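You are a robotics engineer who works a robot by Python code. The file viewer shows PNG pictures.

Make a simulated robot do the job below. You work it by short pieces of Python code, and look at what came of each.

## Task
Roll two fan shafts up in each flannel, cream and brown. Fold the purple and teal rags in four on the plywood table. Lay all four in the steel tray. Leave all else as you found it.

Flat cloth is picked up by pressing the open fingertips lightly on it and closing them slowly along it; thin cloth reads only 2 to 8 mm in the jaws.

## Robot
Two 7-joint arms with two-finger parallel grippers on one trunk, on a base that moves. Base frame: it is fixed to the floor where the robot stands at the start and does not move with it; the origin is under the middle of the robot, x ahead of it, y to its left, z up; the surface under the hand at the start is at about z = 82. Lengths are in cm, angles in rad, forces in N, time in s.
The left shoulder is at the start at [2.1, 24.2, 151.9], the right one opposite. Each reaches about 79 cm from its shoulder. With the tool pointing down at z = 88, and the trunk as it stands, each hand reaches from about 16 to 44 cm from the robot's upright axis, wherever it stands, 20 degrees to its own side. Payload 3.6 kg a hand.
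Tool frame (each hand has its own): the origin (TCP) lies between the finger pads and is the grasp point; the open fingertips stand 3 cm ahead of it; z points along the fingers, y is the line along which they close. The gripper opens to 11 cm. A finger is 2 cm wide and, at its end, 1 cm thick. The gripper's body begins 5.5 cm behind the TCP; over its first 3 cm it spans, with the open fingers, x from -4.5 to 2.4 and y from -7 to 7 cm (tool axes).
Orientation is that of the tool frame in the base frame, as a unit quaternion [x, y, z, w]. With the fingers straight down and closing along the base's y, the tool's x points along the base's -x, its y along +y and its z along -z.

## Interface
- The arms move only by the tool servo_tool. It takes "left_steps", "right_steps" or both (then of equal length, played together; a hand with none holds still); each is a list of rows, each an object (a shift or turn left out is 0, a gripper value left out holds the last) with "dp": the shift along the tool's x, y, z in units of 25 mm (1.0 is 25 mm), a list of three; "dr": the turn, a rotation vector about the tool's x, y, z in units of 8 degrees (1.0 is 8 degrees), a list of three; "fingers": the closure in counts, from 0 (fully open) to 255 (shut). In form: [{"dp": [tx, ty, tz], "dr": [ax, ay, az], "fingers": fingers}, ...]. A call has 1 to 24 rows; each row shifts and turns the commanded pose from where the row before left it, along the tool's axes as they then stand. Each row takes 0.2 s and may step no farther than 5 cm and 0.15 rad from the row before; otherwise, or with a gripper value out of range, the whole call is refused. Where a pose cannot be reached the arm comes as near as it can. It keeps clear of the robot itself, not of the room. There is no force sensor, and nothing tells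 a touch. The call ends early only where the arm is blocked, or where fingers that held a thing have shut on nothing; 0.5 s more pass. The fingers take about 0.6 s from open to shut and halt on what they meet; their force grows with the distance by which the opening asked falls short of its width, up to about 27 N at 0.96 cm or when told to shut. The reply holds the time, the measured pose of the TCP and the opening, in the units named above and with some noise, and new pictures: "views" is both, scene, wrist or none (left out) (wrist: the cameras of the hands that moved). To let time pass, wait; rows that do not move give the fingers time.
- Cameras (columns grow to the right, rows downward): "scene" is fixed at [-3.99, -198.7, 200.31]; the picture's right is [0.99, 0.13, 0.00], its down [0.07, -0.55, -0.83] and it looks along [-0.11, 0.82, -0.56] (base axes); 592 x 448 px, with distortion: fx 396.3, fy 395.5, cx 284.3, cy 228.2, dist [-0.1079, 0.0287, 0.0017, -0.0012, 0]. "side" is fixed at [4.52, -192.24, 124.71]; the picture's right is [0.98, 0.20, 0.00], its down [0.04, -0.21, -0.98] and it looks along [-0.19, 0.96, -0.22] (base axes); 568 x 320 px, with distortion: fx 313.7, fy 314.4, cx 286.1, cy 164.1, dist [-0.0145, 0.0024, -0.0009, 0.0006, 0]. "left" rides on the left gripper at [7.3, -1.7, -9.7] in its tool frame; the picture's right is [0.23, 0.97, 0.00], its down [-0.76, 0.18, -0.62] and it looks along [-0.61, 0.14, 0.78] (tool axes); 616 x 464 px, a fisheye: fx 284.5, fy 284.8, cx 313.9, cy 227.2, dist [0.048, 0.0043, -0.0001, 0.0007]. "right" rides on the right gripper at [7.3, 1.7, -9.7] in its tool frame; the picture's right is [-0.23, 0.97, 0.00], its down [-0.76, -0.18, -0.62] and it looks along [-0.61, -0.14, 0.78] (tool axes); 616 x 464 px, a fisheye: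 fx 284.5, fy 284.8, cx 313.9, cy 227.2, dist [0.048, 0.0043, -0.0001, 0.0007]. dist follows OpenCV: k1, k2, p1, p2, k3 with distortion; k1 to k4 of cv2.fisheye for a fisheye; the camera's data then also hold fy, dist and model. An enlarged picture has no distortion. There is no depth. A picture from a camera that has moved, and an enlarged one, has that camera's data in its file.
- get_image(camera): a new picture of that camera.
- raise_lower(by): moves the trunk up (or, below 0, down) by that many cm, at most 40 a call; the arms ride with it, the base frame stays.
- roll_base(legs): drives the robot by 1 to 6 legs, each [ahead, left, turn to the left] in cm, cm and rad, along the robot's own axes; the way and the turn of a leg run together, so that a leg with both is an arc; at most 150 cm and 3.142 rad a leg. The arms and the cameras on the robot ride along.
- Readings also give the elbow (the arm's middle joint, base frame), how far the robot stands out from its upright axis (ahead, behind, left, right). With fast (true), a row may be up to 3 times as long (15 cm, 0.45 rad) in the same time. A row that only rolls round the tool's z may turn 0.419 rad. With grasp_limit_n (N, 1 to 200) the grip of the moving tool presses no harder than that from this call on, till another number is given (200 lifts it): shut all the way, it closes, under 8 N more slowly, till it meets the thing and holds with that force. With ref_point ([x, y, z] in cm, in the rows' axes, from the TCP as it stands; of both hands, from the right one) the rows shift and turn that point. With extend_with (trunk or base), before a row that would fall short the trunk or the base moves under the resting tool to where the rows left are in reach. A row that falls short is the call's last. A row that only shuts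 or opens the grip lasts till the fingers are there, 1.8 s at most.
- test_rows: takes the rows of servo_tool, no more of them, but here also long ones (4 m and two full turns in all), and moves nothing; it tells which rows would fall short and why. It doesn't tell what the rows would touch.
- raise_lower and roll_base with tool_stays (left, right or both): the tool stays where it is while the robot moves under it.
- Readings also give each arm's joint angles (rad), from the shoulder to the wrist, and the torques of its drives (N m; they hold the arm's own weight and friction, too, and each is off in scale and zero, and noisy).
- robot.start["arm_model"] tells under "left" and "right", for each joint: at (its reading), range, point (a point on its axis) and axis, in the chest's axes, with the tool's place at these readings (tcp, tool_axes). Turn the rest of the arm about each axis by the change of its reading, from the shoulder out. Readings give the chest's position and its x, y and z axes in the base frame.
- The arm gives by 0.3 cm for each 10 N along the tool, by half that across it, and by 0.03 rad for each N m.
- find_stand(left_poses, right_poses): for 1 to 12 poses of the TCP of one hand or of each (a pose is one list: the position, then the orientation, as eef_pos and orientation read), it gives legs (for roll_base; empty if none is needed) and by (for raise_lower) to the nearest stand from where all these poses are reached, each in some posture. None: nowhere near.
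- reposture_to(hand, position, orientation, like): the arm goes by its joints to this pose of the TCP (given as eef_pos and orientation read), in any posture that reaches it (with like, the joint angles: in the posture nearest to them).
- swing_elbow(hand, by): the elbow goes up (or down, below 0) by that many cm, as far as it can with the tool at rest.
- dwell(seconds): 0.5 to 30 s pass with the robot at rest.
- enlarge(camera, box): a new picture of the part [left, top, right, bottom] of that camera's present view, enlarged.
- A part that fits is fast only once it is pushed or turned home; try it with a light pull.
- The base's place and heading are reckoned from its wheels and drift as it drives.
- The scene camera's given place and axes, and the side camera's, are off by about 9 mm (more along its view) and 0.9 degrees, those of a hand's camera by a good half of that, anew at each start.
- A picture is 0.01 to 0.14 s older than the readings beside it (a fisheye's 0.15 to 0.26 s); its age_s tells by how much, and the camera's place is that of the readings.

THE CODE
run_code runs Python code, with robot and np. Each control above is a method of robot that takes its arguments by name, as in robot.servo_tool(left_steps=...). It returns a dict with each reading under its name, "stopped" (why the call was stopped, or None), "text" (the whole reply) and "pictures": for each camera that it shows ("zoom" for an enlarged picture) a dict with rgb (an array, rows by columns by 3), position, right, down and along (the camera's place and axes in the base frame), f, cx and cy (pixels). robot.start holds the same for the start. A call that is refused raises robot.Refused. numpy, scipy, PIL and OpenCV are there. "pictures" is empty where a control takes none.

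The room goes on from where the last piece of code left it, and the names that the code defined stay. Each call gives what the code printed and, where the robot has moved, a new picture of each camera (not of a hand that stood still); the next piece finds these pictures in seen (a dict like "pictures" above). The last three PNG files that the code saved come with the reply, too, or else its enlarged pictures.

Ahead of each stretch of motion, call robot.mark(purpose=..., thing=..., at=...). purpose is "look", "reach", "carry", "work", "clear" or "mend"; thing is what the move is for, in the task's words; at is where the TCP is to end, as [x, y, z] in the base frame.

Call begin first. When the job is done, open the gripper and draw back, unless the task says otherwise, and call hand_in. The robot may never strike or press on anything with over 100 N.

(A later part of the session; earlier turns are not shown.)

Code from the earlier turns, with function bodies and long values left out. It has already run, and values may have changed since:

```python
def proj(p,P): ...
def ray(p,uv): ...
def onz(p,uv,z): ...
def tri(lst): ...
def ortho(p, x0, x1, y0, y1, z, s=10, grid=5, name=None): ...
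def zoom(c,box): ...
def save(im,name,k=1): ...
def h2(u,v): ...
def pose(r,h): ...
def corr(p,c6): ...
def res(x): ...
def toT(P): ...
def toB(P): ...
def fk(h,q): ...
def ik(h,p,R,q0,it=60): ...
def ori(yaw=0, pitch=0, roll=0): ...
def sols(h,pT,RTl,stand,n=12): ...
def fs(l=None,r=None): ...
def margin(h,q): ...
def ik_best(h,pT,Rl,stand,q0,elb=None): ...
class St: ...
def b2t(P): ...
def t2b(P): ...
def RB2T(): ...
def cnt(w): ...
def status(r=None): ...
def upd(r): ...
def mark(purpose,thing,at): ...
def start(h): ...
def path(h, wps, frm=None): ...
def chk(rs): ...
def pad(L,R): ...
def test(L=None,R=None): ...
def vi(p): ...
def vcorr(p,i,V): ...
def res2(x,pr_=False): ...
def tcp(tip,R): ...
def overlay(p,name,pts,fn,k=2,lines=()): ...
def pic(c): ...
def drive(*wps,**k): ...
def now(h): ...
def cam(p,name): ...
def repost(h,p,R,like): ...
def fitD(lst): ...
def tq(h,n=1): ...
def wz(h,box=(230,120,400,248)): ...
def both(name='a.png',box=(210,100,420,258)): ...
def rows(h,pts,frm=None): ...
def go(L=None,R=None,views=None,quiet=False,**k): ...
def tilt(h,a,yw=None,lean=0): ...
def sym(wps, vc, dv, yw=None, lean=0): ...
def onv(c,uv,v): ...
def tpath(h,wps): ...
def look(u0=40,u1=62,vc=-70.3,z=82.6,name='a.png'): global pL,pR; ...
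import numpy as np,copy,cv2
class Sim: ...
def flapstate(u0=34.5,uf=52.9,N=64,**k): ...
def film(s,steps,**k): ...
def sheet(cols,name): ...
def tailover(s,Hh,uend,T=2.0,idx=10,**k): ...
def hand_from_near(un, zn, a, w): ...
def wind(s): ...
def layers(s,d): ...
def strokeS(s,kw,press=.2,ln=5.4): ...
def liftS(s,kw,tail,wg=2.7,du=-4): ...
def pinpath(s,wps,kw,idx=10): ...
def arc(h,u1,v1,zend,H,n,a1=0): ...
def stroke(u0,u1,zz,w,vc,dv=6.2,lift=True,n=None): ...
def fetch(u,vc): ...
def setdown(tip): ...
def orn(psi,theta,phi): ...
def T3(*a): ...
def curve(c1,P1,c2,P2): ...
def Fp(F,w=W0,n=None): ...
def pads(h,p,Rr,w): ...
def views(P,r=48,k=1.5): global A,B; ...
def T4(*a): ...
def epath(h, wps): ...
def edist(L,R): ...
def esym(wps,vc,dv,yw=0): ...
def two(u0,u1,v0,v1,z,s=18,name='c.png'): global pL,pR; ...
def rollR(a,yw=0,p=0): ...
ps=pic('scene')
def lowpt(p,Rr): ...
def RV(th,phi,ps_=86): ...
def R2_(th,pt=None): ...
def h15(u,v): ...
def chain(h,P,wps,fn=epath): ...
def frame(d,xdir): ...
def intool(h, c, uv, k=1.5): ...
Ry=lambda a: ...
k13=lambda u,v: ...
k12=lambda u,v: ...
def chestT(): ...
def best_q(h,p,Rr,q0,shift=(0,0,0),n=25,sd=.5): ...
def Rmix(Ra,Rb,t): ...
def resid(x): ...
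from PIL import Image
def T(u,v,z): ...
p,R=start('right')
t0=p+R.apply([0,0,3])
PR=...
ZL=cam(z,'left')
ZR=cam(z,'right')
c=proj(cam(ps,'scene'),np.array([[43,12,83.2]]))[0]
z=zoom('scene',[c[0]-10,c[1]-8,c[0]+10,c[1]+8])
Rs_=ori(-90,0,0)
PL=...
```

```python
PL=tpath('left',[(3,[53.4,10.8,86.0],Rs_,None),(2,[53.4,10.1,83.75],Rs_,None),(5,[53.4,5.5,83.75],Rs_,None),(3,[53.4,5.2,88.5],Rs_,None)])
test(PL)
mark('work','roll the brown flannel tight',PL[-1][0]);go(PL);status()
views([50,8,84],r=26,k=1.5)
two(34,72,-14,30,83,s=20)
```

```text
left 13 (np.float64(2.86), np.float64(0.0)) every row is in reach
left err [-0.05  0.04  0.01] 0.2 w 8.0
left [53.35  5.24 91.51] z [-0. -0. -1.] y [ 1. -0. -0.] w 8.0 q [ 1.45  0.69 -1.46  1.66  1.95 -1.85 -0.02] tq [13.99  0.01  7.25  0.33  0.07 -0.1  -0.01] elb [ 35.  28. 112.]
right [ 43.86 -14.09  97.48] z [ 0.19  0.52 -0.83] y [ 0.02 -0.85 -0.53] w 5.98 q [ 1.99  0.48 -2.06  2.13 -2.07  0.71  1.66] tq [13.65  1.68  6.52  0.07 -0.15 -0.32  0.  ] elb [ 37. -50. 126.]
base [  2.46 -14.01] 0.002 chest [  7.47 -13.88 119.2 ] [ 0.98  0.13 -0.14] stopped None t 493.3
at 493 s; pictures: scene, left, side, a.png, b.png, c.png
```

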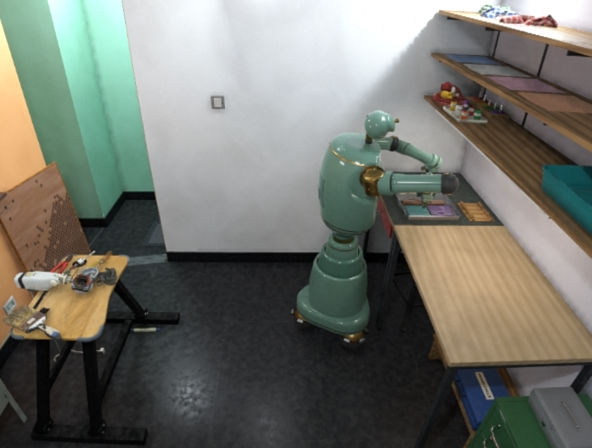

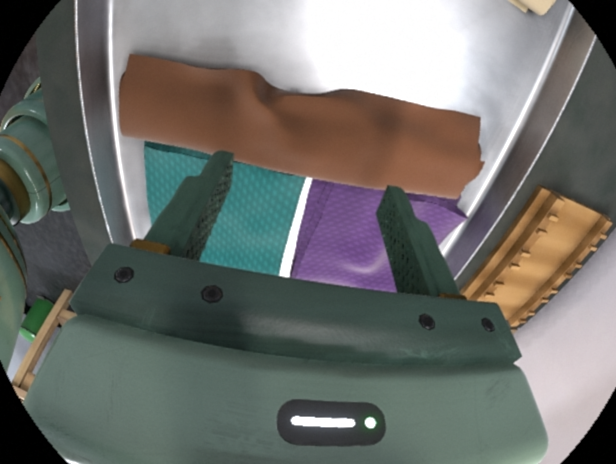

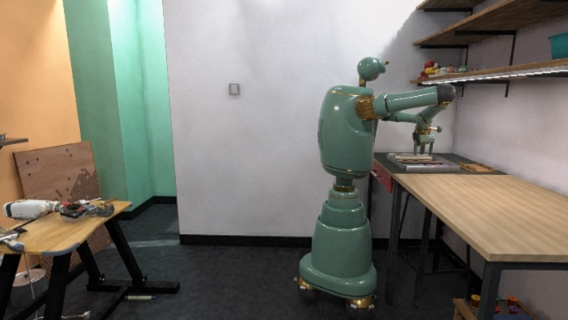

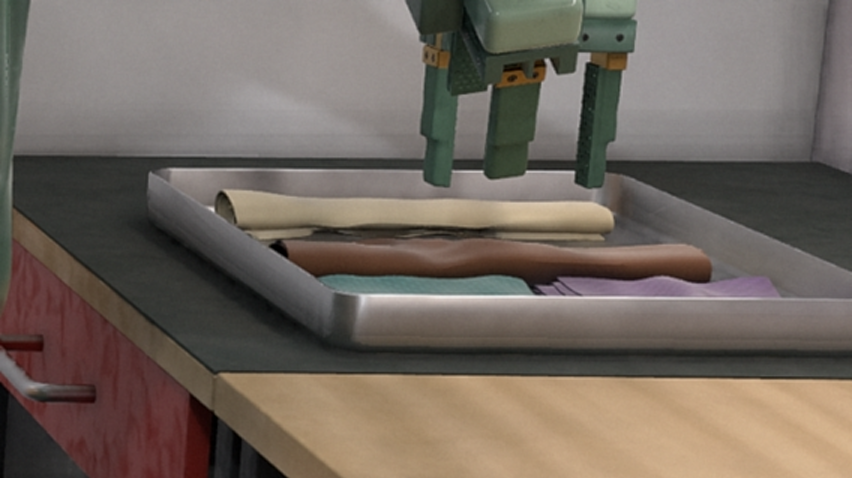

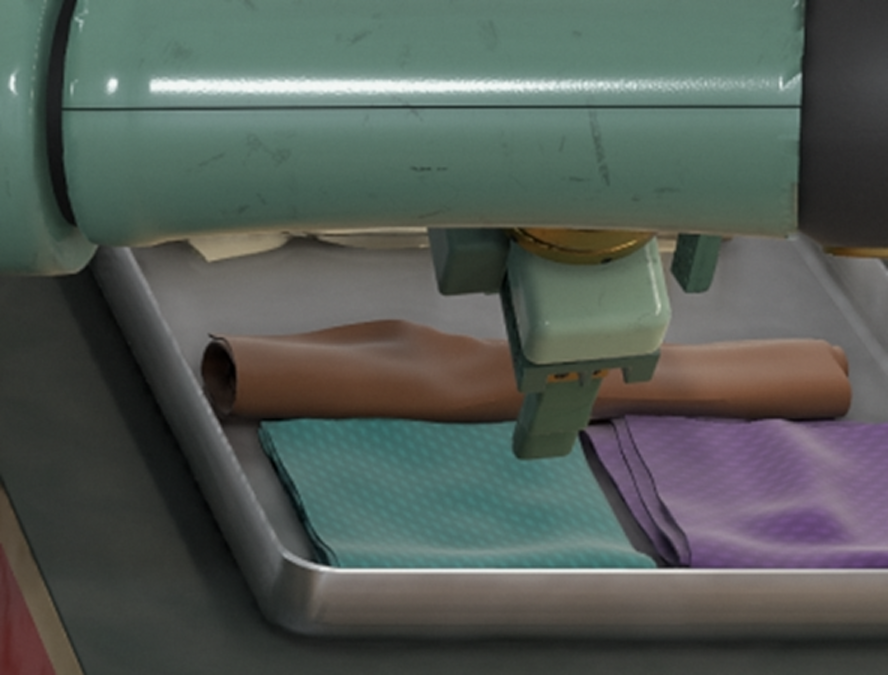

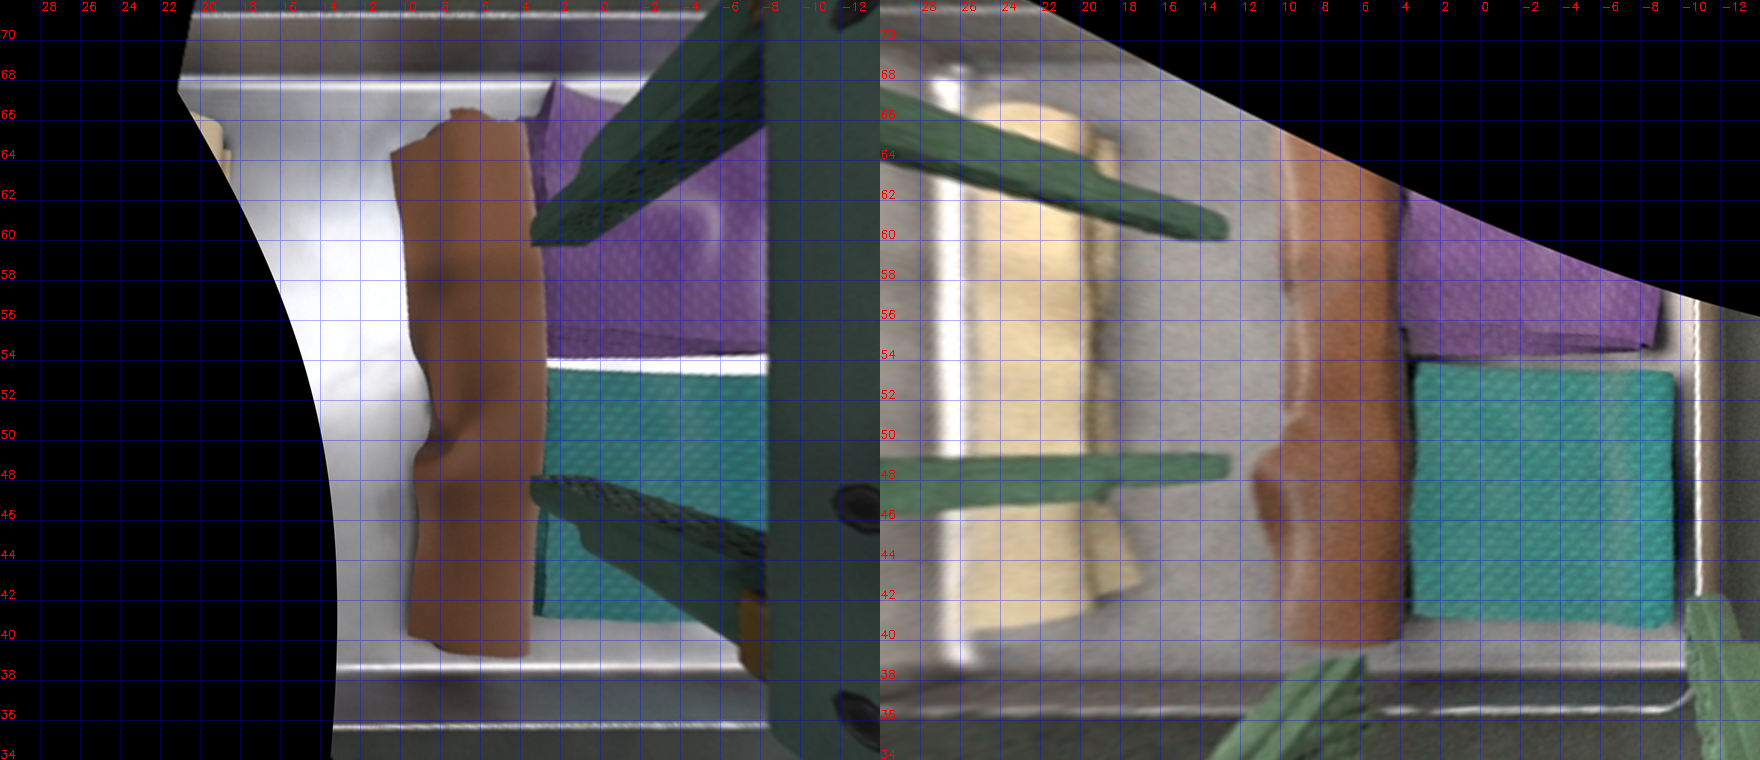

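```python
PL=tpath('left',[(8,[39.5,20,100],ori(-40,5,0),11.0)])
PR=tpath('right',[(8,[41,-21,101],R2_(22),11.0)])
test(PL,PR)
mark('clear','steel tray',PL[-1][0]);go(PL,PR);status()
views([53,8,84],r=30,k=1.5)
two(34,72,-14,30,82.8,s=20)
```

```text
left 8 (np.float64(2.95), np.float64(0.11)) right 8 (np.float64(1.35), np.float64(0.022)) every row is in reach
left err [0.06 0.01 0.01] 0.3 w 11.0
right err [-0.01 -0.04  0.03] 0.1 w 10.99
left [ 39.36  20.18 103.  ] z [ 0.07 -0.06 -1.  ] y [ 0.65  0.76 -0.  ] w 11.0 q [ 1.7   1.44 -1.44  2.26  2.25 -1.92  0.74] tq [ 7.2  -0.56  5.96 -1.14  0.12 -0.04  0.07] elb [ 16.  41. 119.]
right [ 40.39 -22.15 103.75] z [ 0.2   0.37 -0.91] y [ 0.02 -0.93 -0.38] w 10.99 q [ 2.29  0.68 -2.09  2.35 -1.82  0.92  1.41] tq [11.06 -0.03  5.81 -1.44 -0.08 -0.2  -0.05] elb [ 32. -56. 132.]
base [  2.47 -14.01] 0.002 chest [  7.51 -13.88 119.17] [ 0.98  0.13 -0.14] stopped None t 495.5
at 496 s; pictures: scene, right, left, side, a.png, b.png, c.png
```

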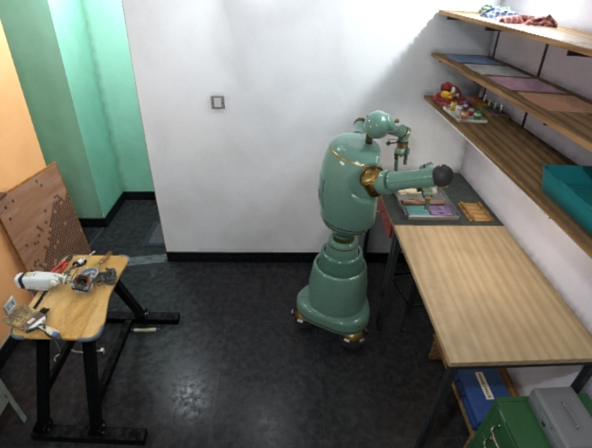

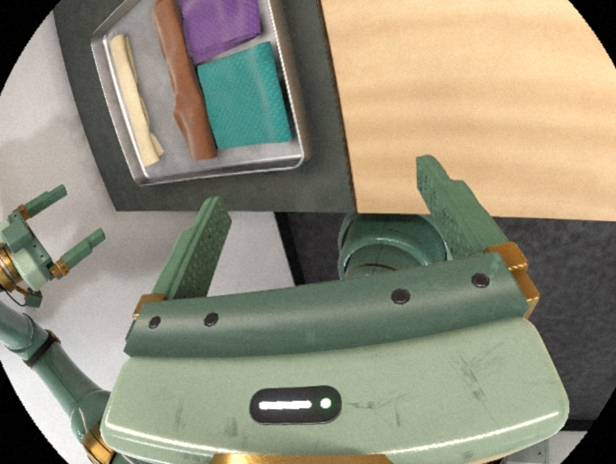

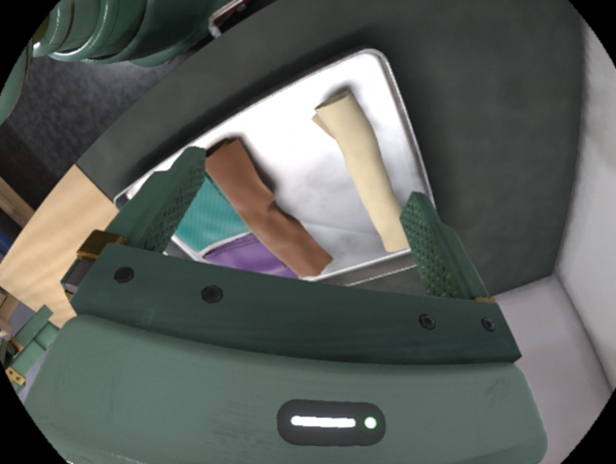

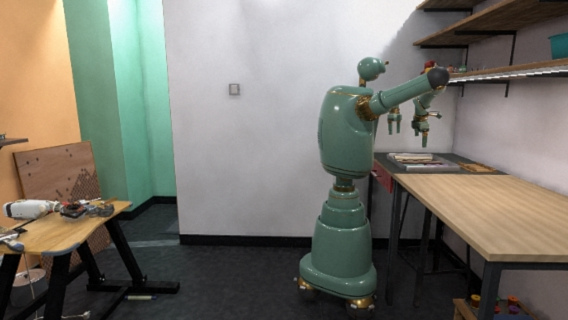

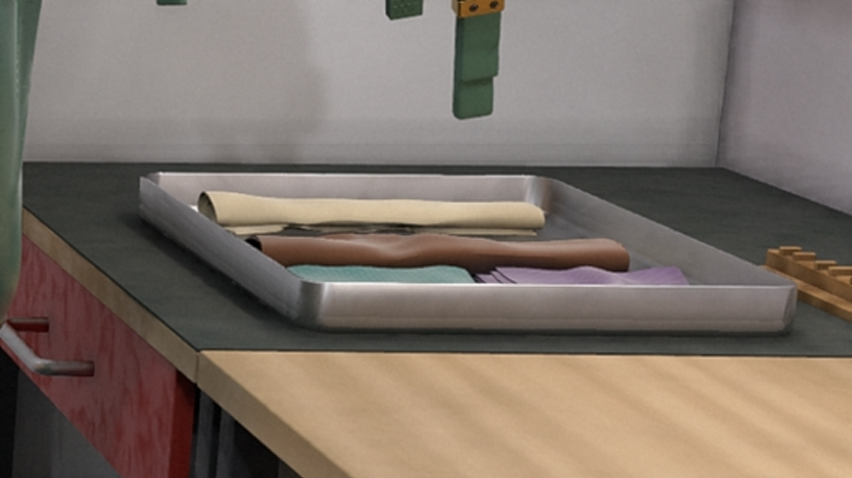

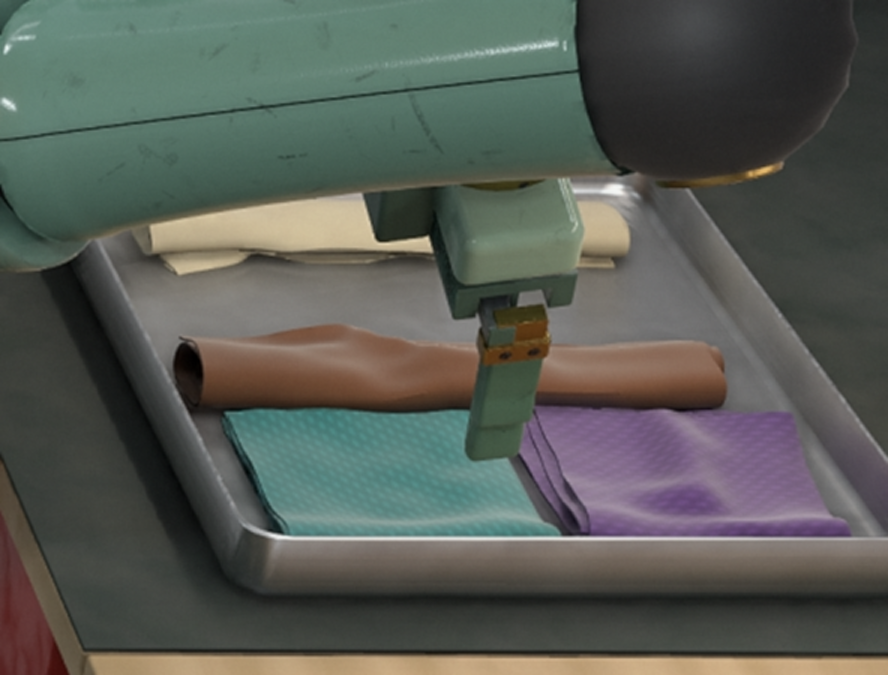

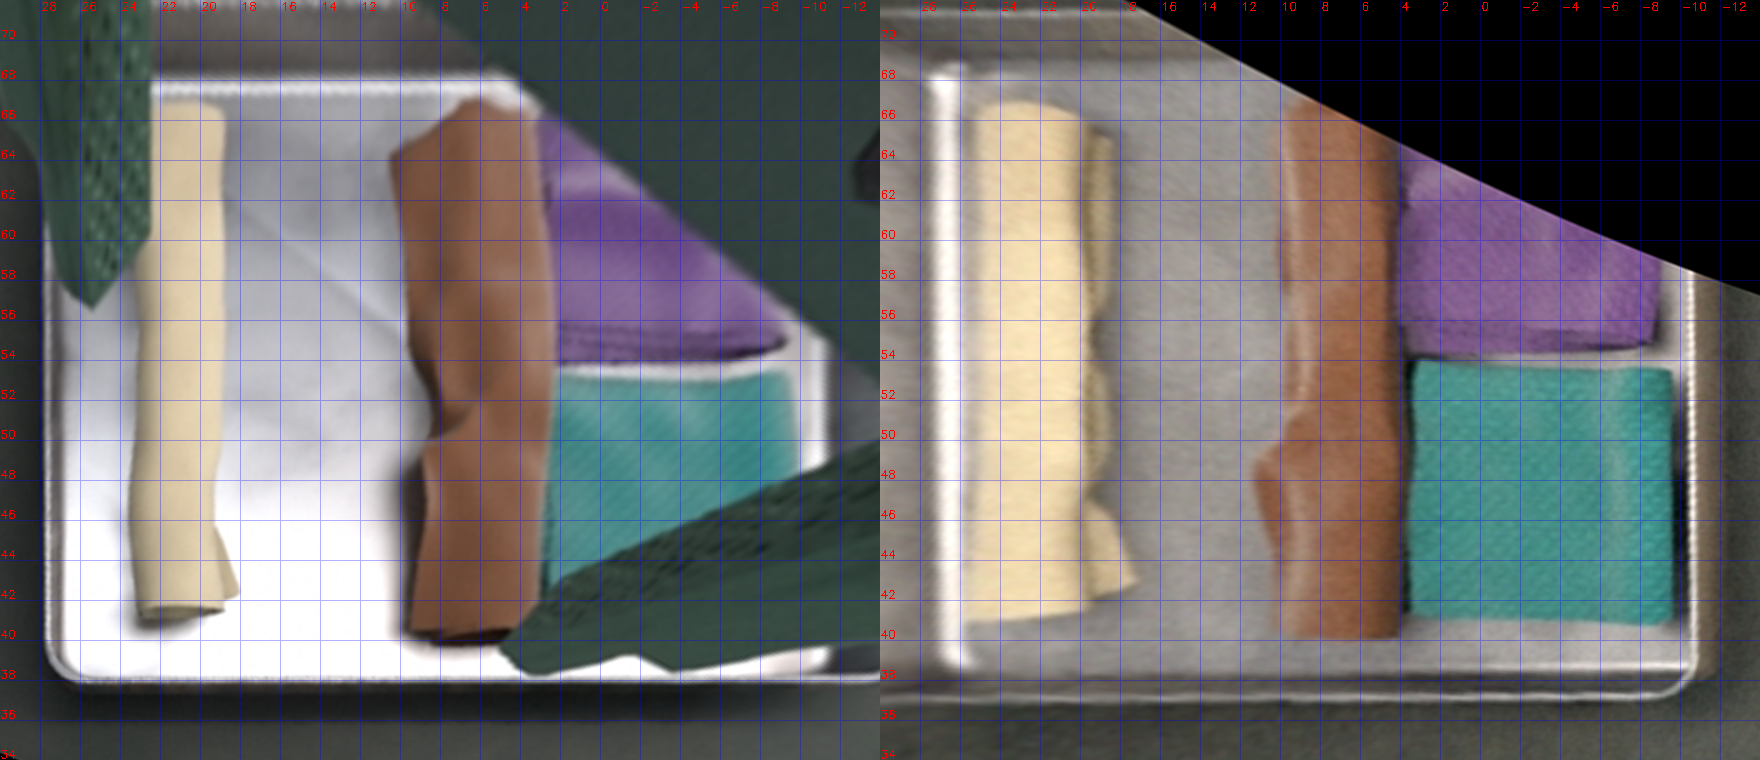

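```python
s0_=robot.start['pictures']['scene']['rgb'];s1_=pic('scene')['rgb']
d0_=robot.start['pictures']['side']['rgb'];d1_=pic('side')['rgb']
im=np.hstack([s0_,s1_]);Image.fromarray(im).resize((im.shape[1]*3//2,im.shape[0]*3//2),Image.LANCZOS).save('a.png')
df=np.abs(cv2.GaussianBlur(s0_,(5,5),0).astype(int)-cv2.GaussianBlur(s1_,(5,5),0).astype(int)).max(2)
Image.fromarray(np.clip(df*4,0,255).astype(np.uint8)).resize((888,672)).save('b.png')
z=zoom('left',[180,60,430,300]);save(z,'c.png',1.5)
```

```text
at 496 s; pictures: a.png, b.png, c.png
```

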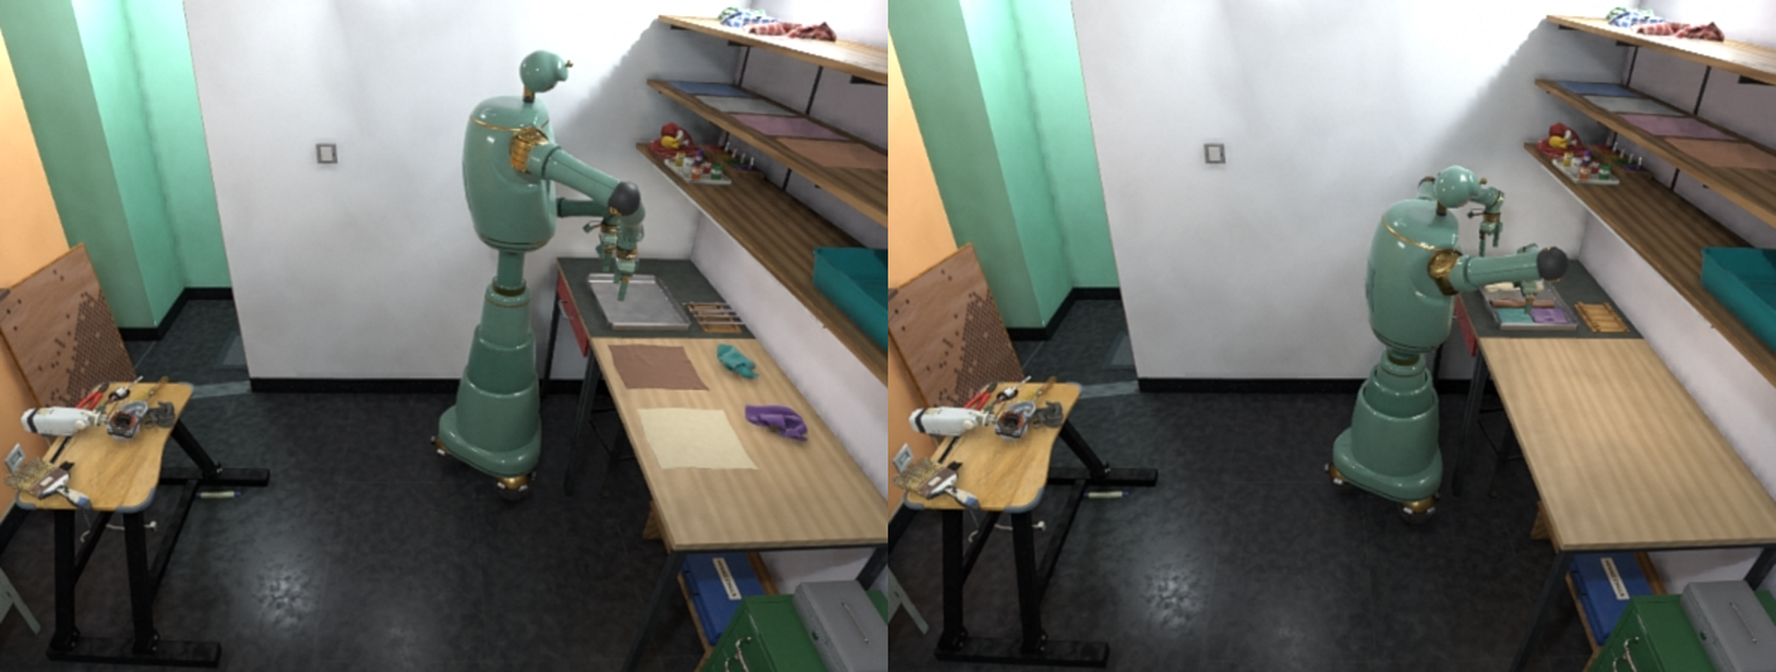

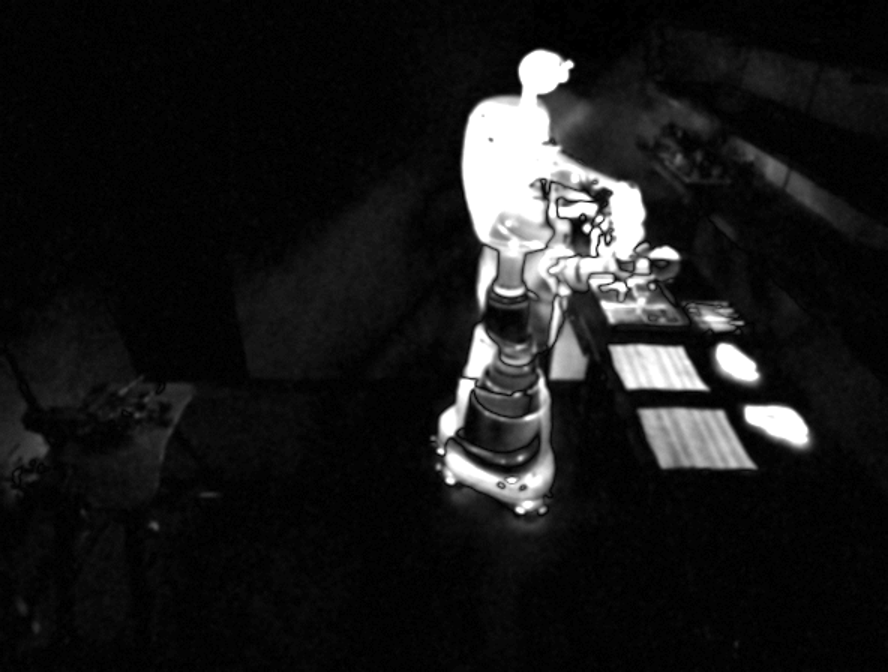

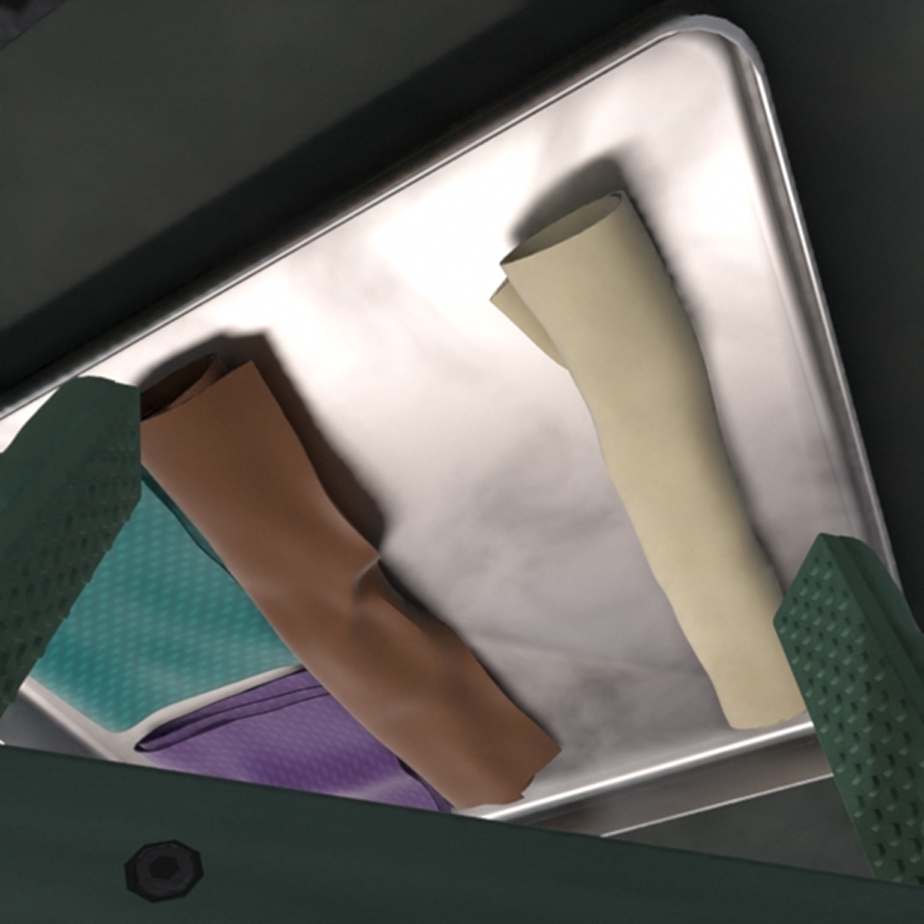

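Request:
hand_in()

```text
Handed in.
```

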